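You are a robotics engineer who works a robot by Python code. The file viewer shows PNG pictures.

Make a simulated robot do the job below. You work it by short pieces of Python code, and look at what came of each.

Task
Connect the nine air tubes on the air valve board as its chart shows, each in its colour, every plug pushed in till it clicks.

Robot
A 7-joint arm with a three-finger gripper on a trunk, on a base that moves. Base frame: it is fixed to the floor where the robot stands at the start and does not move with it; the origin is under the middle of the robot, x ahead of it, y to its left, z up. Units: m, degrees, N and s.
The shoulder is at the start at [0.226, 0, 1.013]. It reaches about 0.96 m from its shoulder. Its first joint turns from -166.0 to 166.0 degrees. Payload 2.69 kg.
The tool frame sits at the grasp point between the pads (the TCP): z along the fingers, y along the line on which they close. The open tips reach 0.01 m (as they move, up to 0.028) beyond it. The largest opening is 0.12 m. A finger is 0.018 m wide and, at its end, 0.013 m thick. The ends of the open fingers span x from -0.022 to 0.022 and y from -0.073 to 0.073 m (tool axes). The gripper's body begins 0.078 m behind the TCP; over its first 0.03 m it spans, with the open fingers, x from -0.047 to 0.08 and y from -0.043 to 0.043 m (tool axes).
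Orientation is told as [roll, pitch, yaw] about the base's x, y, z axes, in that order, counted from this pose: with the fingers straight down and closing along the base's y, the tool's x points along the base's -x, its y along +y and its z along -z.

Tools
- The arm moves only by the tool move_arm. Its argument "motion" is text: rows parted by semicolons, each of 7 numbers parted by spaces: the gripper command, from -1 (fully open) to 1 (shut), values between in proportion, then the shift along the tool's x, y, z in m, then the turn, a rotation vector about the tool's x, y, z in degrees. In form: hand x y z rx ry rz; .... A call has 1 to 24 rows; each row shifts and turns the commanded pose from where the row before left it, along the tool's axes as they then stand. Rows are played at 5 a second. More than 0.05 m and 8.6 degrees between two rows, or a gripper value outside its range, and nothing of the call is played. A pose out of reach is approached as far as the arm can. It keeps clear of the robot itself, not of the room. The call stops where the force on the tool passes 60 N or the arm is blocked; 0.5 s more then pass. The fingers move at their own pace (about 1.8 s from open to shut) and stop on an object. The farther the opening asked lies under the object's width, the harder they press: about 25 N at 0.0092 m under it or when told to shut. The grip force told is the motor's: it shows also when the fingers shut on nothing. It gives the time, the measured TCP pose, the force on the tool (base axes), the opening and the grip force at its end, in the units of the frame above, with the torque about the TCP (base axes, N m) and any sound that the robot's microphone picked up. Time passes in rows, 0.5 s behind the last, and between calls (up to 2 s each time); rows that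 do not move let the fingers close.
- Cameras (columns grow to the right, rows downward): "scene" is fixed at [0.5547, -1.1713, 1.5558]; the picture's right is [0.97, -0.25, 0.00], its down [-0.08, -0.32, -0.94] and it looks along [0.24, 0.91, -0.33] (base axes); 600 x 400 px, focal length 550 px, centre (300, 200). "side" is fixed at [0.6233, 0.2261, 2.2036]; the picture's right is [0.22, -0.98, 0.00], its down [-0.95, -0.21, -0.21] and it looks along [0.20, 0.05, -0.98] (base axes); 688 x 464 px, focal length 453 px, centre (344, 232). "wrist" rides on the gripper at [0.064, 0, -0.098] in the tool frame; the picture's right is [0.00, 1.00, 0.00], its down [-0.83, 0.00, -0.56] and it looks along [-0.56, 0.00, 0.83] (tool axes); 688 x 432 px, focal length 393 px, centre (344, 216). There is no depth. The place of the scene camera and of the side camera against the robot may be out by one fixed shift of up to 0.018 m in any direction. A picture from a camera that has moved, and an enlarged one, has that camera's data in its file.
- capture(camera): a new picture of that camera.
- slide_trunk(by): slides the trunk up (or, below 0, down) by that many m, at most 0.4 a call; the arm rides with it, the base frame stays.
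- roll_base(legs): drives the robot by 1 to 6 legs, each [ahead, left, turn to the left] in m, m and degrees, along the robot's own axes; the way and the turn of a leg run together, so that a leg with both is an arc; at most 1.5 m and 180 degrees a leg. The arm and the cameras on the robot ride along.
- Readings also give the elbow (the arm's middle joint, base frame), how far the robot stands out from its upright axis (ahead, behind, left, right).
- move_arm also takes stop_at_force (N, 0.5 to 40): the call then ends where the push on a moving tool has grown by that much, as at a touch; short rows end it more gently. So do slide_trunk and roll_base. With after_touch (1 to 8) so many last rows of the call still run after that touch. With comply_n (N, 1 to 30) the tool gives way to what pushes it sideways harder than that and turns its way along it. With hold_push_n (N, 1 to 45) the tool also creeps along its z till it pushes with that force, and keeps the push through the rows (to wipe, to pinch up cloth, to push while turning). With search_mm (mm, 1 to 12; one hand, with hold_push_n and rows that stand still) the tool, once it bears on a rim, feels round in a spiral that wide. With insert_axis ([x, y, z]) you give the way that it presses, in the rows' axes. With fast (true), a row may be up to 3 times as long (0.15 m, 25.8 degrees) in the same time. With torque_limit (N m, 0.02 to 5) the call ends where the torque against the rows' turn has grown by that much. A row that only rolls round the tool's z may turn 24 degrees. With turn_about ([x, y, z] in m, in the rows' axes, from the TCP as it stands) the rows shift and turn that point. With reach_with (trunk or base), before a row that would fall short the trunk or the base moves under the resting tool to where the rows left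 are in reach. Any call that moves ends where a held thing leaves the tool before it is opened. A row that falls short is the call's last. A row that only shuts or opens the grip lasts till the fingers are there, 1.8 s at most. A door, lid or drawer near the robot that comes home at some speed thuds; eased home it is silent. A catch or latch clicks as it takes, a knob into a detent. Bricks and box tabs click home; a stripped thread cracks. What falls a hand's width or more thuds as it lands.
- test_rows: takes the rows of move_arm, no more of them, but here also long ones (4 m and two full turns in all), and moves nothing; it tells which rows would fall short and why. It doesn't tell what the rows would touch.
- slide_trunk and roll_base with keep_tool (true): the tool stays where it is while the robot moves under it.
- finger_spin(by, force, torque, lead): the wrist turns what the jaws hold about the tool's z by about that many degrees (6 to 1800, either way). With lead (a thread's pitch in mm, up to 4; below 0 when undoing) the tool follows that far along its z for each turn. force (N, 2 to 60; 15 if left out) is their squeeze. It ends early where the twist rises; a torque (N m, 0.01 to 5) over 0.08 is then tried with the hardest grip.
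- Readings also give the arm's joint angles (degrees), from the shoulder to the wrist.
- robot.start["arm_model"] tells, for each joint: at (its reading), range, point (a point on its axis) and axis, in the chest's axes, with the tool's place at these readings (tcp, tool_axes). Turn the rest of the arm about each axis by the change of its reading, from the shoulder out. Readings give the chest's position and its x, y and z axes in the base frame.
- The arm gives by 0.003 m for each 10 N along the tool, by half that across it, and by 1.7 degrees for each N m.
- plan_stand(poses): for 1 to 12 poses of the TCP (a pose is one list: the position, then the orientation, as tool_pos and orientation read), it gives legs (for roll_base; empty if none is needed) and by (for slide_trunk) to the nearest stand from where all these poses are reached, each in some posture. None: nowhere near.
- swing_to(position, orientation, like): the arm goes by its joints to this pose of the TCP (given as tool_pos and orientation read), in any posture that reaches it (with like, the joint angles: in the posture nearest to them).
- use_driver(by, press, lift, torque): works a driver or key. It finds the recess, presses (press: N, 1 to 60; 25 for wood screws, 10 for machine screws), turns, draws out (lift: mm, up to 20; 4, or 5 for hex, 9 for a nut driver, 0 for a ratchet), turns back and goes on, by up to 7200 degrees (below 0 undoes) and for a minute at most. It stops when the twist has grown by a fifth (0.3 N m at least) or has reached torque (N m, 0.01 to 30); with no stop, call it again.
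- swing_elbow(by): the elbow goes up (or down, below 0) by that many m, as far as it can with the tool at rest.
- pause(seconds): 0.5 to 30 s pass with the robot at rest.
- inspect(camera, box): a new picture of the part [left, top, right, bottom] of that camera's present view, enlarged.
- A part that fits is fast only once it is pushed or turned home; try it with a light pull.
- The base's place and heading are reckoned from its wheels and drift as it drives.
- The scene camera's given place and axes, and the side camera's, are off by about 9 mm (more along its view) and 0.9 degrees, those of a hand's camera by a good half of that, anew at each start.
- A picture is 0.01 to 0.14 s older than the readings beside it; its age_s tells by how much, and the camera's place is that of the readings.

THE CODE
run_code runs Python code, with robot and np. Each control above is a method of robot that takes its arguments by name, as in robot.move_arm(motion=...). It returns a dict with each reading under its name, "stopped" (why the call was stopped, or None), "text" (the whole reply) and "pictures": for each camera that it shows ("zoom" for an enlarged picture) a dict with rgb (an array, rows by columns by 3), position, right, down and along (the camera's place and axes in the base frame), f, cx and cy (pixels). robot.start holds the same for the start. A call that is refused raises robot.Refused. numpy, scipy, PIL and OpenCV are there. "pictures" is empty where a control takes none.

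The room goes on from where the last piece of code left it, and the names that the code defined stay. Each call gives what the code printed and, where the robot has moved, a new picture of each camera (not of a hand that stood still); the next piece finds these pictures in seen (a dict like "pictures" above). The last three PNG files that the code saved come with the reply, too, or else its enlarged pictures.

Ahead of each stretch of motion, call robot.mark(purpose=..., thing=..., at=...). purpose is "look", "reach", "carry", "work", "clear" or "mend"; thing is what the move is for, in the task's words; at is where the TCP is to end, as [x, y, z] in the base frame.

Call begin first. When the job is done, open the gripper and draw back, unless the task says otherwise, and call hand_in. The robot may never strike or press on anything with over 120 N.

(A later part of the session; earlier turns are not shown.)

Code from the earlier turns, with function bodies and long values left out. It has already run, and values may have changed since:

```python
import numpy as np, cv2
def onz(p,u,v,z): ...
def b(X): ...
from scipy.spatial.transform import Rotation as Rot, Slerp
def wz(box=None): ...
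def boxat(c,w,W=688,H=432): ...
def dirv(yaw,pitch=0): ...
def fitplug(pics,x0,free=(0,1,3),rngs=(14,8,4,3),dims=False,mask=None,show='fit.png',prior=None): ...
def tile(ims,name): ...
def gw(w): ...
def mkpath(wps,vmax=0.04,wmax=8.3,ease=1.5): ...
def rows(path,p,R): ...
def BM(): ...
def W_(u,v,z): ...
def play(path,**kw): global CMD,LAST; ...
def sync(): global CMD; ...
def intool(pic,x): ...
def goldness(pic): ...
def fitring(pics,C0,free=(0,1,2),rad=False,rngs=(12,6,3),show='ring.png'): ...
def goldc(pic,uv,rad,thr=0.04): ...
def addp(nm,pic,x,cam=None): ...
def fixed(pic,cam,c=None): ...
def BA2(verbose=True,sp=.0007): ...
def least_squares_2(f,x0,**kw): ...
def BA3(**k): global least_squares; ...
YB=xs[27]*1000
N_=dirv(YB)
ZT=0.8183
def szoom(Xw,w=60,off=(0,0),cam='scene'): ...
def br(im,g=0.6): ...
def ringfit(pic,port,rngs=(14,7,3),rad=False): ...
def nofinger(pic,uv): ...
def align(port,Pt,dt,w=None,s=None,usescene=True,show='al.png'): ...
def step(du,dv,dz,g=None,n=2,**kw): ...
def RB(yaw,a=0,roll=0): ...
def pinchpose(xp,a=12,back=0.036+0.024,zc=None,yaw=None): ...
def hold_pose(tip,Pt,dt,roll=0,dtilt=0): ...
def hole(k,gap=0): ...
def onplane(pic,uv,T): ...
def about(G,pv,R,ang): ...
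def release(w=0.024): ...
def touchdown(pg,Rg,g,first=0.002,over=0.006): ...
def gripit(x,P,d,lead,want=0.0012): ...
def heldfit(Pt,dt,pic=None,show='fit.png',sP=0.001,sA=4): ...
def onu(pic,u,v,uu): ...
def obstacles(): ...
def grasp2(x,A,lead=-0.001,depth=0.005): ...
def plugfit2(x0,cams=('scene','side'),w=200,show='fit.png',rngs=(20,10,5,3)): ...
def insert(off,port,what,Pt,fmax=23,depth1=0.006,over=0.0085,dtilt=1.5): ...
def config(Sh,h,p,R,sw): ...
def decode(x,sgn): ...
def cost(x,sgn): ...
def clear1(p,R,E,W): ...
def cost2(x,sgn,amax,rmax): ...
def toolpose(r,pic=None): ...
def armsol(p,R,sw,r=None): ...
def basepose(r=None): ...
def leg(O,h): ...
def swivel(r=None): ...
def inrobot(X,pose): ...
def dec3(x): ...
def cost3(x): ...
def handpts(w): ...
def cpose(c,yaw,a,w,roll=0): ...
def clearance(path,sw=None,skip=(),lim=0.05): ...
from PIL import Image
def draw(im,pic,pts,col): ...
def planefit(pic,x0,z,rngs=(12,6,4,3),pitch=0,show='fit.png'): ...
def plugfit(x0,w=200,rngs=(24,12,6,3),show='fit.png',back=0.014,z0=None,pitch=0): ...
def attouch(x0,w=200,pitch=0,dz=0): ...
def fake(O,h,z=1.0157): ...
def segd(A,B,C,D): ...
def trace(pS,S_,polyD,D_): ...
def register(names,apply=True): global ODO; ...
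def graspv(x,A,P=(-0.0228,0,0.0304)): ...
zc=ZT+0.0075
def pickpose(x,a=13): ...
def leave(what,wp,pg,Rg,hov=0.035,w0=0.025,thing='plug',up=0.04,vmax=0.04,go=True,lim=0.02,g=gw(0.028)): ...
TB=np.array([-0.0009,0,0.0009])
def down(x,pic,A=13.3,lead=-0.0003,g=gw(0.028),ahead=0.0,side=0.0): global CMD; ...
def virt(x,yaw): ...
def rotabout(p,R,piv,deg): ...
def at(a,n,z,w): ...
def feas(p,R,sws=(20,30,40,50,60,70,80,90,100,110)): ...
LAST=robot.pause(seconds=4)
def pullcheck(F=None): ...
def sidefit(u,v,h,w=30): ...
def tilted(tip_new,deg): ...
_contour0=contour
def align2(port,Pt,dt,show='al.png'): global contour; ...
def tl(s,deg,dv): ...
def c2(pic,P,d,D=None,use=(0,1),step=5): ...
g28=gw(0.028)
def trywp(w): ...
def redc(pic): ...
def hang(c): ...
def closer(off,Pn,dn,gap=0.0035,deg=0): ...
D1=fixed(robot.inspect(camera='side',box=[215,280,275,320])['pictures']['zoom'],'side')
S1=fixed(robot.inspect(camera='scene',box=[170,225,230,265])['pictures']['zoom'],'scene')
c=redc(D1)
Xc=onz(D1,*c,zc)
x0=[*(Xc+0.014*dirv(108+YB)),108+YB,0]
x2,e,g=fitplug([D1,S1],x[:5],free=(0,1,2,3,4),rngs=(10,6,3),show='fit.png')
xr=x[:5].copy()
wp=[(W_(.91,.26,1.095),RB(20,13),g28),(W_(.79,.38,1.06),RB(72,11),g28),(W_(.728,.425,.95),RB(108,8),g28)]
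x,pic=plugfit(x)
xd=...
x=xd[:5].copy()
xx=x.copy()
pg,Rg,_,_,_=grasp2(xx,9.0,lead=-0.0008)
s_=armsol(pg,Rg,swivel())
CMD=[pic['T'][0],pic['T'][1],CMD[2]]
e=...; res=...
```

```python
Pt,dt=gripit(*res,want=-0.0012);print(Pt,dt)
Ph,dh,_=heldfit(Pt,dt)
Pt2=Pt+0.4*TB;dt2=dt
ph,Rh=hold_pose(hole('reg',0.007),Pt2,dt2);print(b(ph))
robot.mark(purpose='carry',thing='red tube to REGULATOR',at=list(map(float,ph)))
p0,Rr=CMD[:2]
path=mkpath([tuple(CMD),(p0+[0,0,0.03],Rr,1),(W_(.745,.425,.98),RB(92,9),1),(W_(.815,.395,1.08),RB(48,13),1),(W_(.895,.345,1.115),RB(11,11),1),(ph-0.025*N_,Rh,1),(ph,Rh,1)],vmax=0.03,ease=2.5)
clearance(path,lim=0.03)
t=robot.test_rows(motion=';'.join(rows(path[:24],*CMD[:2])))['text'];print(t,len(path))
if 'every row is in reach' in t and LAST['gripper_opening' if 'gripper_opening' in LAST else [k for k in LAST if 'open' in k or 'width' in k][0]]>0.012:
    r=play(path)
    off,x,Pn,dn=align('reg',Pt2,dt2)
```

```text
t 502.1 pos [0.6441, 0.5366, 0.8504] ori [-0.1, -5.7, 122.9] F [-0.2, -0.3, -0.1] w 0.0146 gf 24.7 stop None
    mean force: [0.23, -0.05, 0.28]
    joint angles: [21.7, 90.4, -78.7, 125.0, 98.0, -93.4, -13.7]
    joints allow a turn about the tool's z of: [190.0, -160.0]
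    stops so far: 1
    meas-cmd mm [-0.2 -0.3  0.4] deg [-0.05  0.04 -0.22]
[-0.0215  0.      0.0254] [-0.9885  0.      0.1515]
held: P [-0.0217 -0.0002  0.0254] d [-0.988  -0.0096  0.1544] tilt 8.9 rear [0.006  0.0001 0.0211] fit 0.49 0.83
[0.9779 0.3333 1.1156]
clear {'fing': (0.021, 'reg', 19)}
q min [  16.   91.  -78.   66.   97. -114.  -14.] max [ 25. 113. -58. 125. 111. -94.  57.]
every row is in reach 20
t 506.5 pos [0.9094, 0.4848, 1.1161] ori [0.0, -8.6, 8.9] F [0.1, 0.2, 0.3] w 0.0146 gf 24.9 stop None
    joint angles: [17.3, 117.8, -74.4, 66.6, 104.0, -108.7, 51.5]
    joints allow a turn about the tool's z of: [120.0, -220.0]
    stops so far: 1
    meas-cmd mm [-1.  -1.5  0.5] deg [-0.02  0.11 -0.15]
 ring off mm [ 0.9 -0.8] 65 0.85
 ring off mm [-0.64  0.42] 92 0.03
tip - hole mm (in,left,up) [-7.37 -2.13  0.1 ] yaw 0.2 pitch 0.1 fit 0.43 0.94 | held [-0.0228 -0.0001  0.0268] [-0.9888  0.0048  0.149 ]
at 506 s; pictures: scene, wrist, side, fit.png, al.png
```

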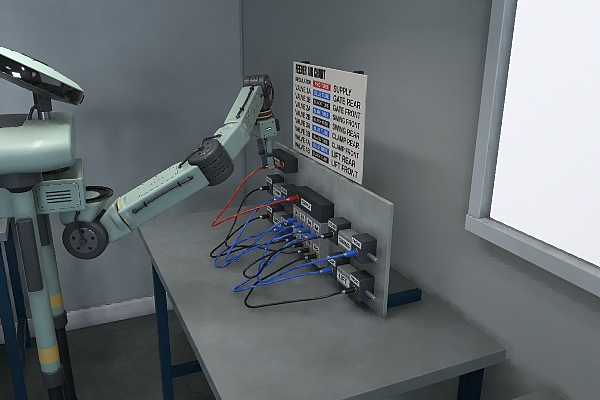

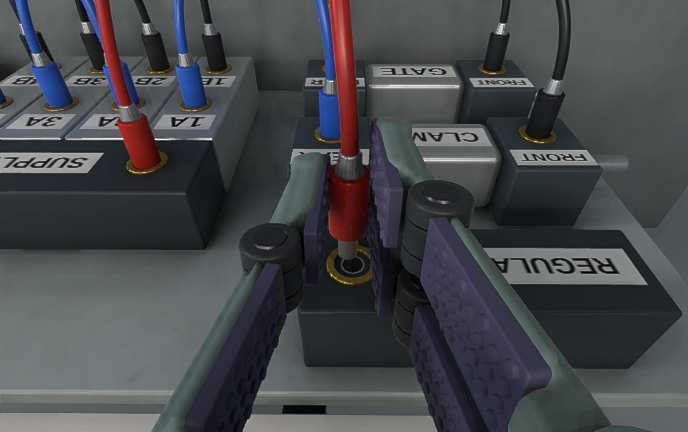

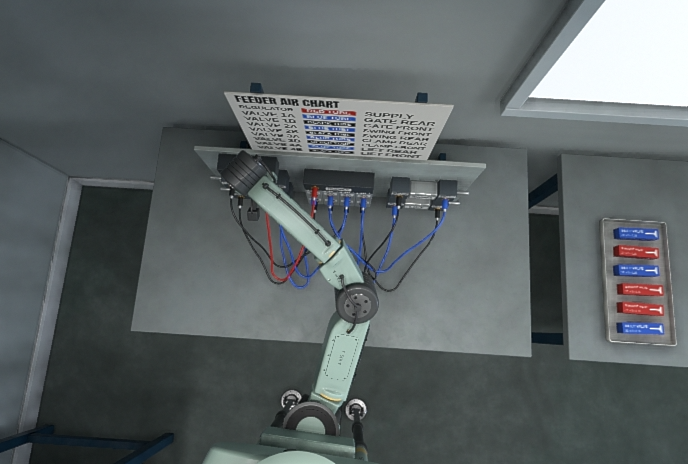

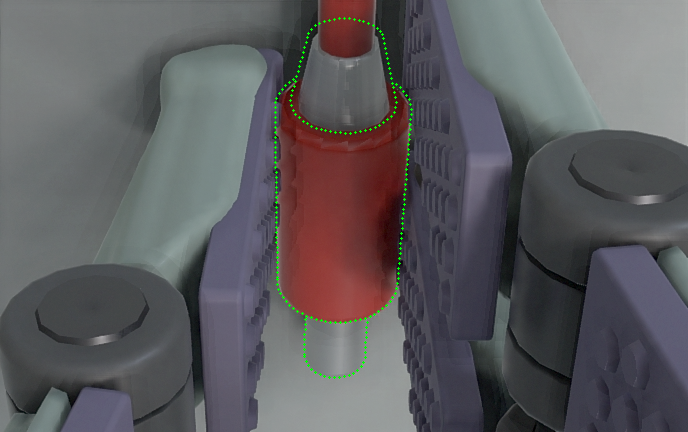

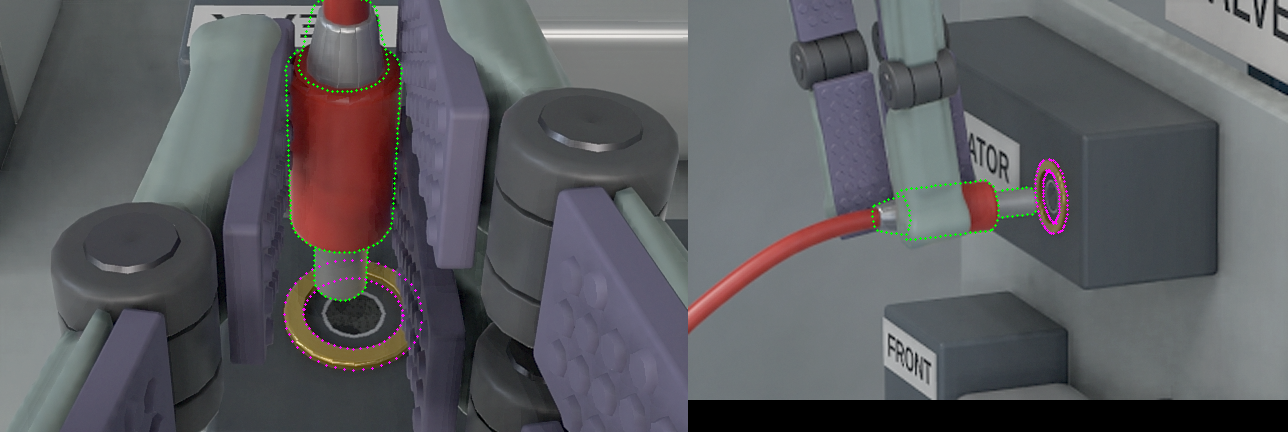

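```python
r,ok=insert(off,'reg','red tube into REGULATOR',Pn)
print(ok)
if ok: pullcheck()
```

```text
t 508.2 pos [0.9212, 0.4885, 1.1165] ori [-0.1, -8.3, 8.9] F [-5.7, -1.6, -1.9] w 0.0146 gf 24.9 stop None
    joint angles: [15.0, 117.6, -75.4, 62.5, 102.8, -109.1, 49.3]
    joints allow a turn about the tool's z of: [120.0, -220.0]
    stops so far: 1
    meas-cmd mm [-0.8 -0.7  0.8] deg [-0.04  0.34 -0.14]
t 510.1 pos [0.9303, 0.49, 1.1157] ori [-0.4, -8.5, 9.2] F [-22.8, -6.2, -2.7] w 0.0146 gf 24.7 stop None
    joint angles: [13.5, 118.1, -77.5, 59.4, 102.7, -108.5, 46.9]
    joints allow a turn about the tool's z of: [120.0, -220.0]
    heard: snap
    stops so far: 1
    meas-cmd mm [-7.5 -1.7  0.8] deg [-0.54  1.58  0.11]
went [ 0.0193  0.0055 -0.0001] gap was 0.007374005415038286 torque [-0.15, 0.58, -0.02]
True
t 511.3 pos [0.9306, 0.4903, 1.1142] ori [0.1, -10.7, 8.6] F [6.9, 2.4, 1.4] w 0.0146 gf 24.9 stop None
    mean force: [6.35, 1.97, 1.38]
    joint angles: [15.6, 118.1, -76.2, 63.4, 102.1, -106.7, 49.3]
    joints allow a turn about the tool's z of: [120.0, -220.0]
    stops so far: 1
    meas-cmd mm [ 4.8  0.5 -0.7] deg [ 0.29 -0.51 -0.4 ]
at 511 s; pictures: scene, wrist, side
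```

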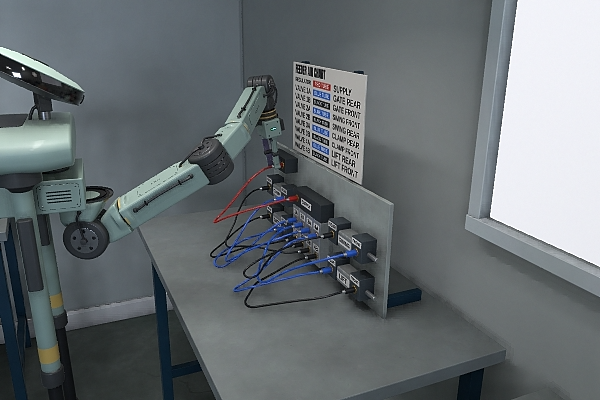

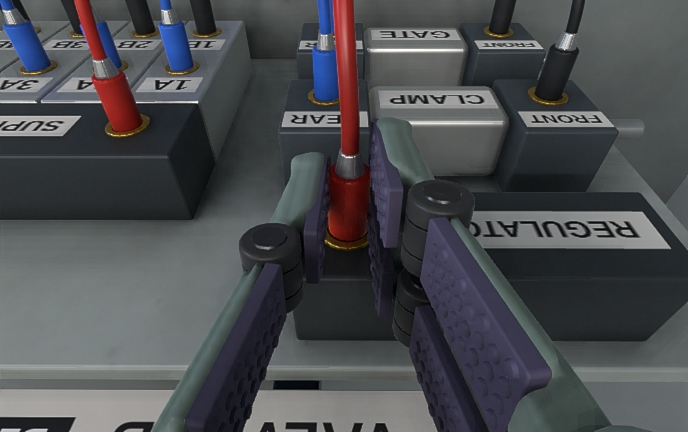

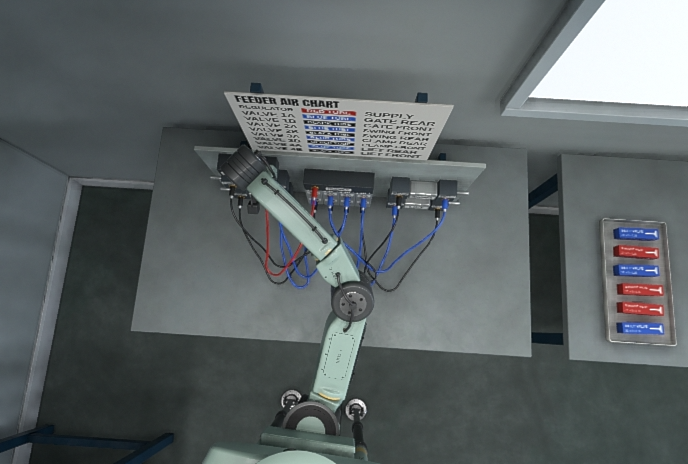

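```python
sync();p0,Rr=CMD[:2];u=-Rr[:,2];pe,Re=W_(.76,.16,1.21),RB(0,32)
print(feas(pe,Re))
robot.mark(purpose='clear',thing='red tube in REGULATOR',at=list(map(float,pe)))
release(0.025)
R1=Rot.from_rotvec(-np.radians(4)*Rr[:,1]).as_matrix()@Rr
path=mkpath([tuple(CMD),(p0+0.02*u-0.003*N_,Rr,gw(0.025)),(p0+0.04*u-0.018*N_,R1,gw(0.03)),(W_(.88,.27,1.19),RB(0,24),gw(0.07)),(pe,Re,-1)],vmax=0.035,ease=2.5)
path+=[path[-1]]*2
clearance(path,lim=0.03)
t=robot.test_rows(motion=';'.join(rows(path[:24],*CMD[:2])))['text'];print(t)
if 'every row is in reach' in t: r=play(path)
```

```text
[80, 90]
t 512.4 pos [0.929, 0.4902, 1.1151] ori [0.1, -10.6, 8.7] F [1.3, 0.0, 0.2] w 0.0242 gf 0.1 stop None
    mean force: [0.0, 0.01, -0.9]
    joint angles: [15.5, 118.0, -76.2, 63.3, 102.1, -106.9, 49.3]
    joints allow a turn about the tool's z of: [120.0, -220.0]
    stops so far: 1
    meas-cmd mm [-0.7 -0.2  1.2] deg [ 0.06  0.03 -0.08]
clear {'fing': (0.002, 'reg', 0)}
q min [  15.  119.  -76.   63.  102. -108.   49.] max [  75.  122.  -34.  114.  118. -101.   62.]
every row is in reach
t 515.3 pos [0.7204, 0.2798, 1.2116] ori [0.1, -31.4, 8.9] F [-0.1, -1.0, 1.0] w 0.1201 gf 0.1 stop None
    mean force: [-0.47, -0.53, -0.07]
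    joint angles: [66.3, 115.5, -31.8, 113.8, 113.5, -109.9, 61.0]
    joints allow a turn about the tool's z of: [30.0, -230.0]
    stops so far: 1
    meas-cmd mm [-2.1 -1.2  1.6] deg [-0.01  0.61 -0.1 ]
at 515 s; pictures: scene, wrist, side
```

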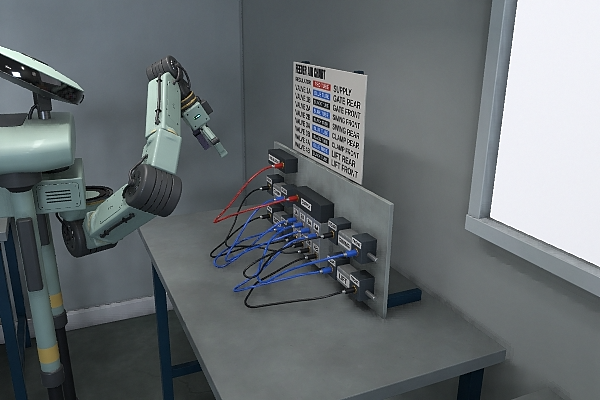

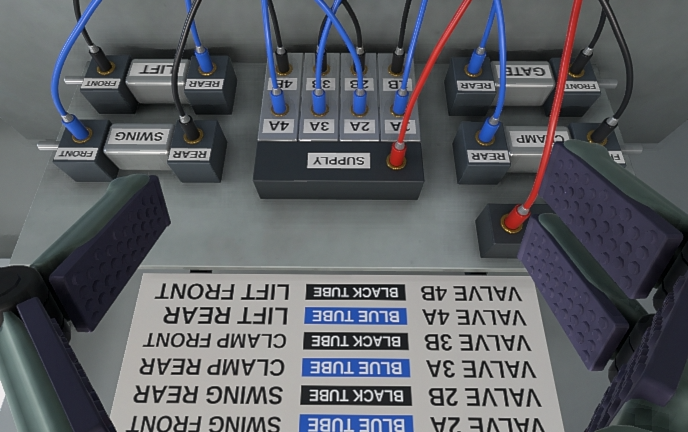

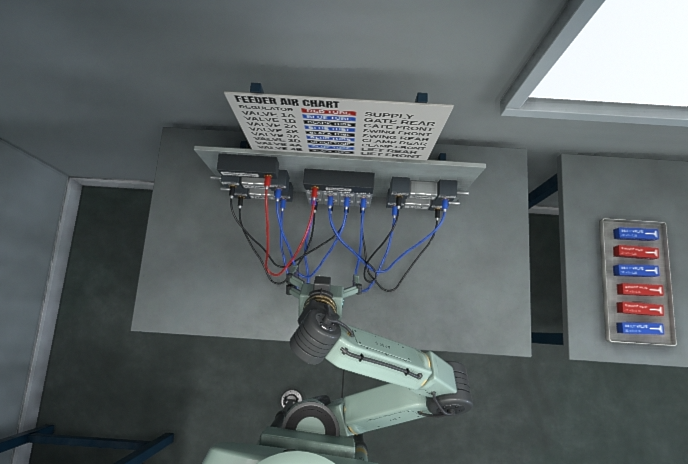

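```python
ims=[]
for k in ['reg','supply','1A','gateR','1B','gateF','2A','swingF','2B','swingR','3A','clampR','3B','clampF','4A','liftR','4B','liftF']:
    s=szoom(hole(k,0.012),27);im=cv2.resize(br(s['rgb'],.6),(270,180),interpolation=cv2.INTER_AREA).copy()
    cv2.putText(im,k,(4,18),cv2.FONT_HERSHEY_SIMPLEX,0.6,(255,255,0),2);ims.append(im)
Image.fromarray(np.vstack([np.hstack(ims[i:i+6]) for i in (0,6,12)])).save('plugs.png')
a=robot.inspect(camera='side',box=[210,160,350,300])['pictures']['zoom']['rgb'];c=robot.inspect(camera='side',box=[320,160,460,300])['pictures']['zoom']['rgb']
tile([br(a,.7),br(c,.7)],'top.png')
a=robot.inspect(camera='scene',box=[200,140,390,320])['pictures']['zoom']['rgb'];c=robot.inspect(camera='side',box=[220,85,460,170])['pictures']['zoom']['rgb']
tile([br(a,.7),c],'sc.png')
```

```text
at 515 s; pictures: plugs.png, top.png, sc.png
```

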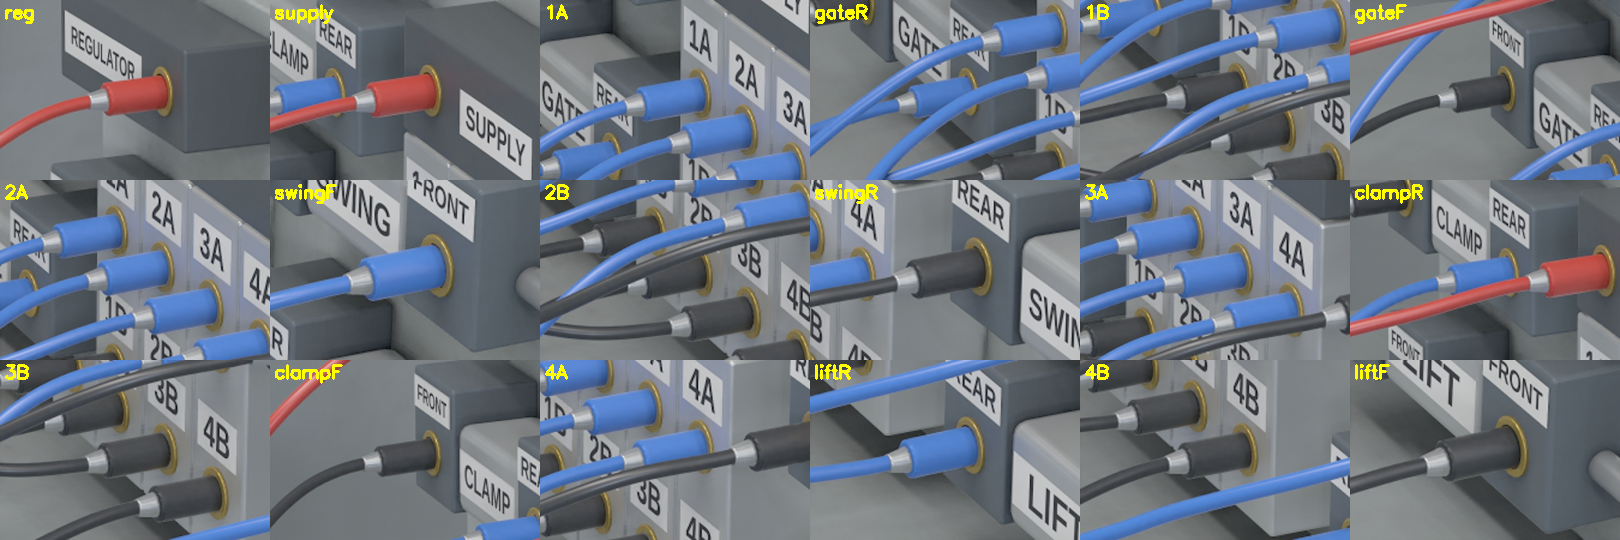

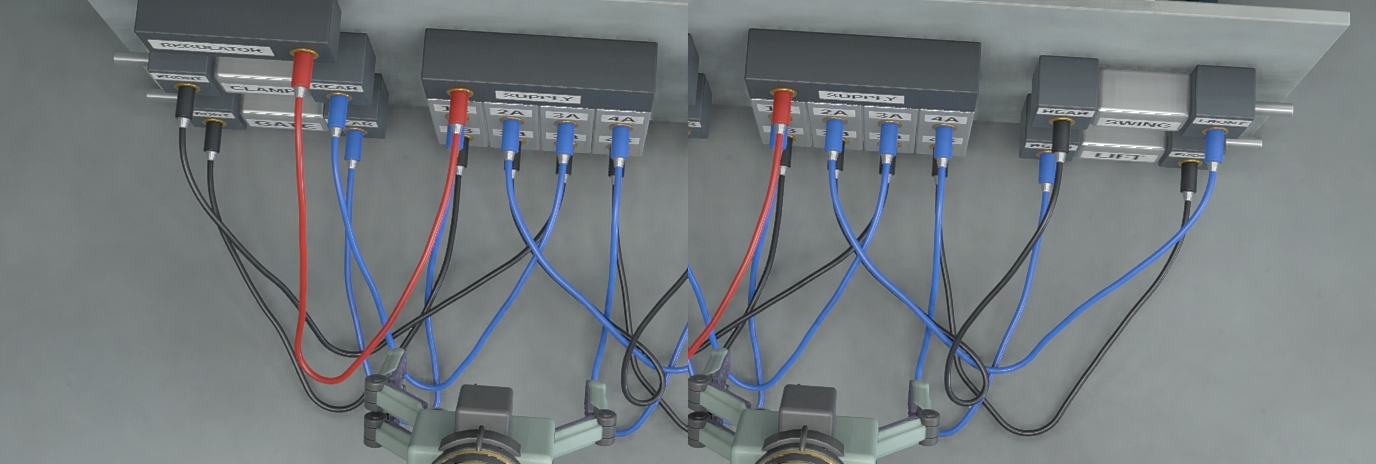

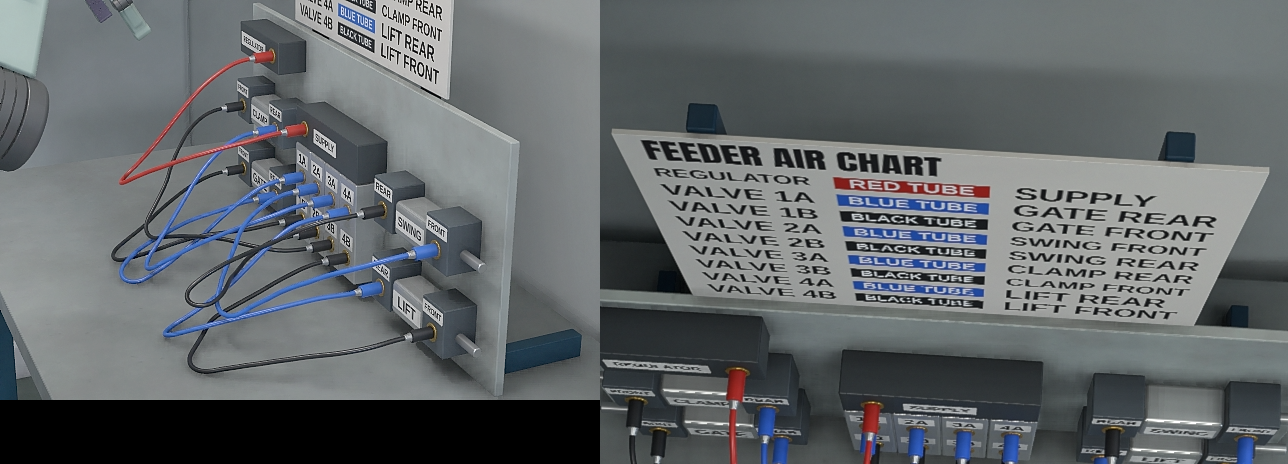

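Request:
hand_in()

```text
Handed in.
```

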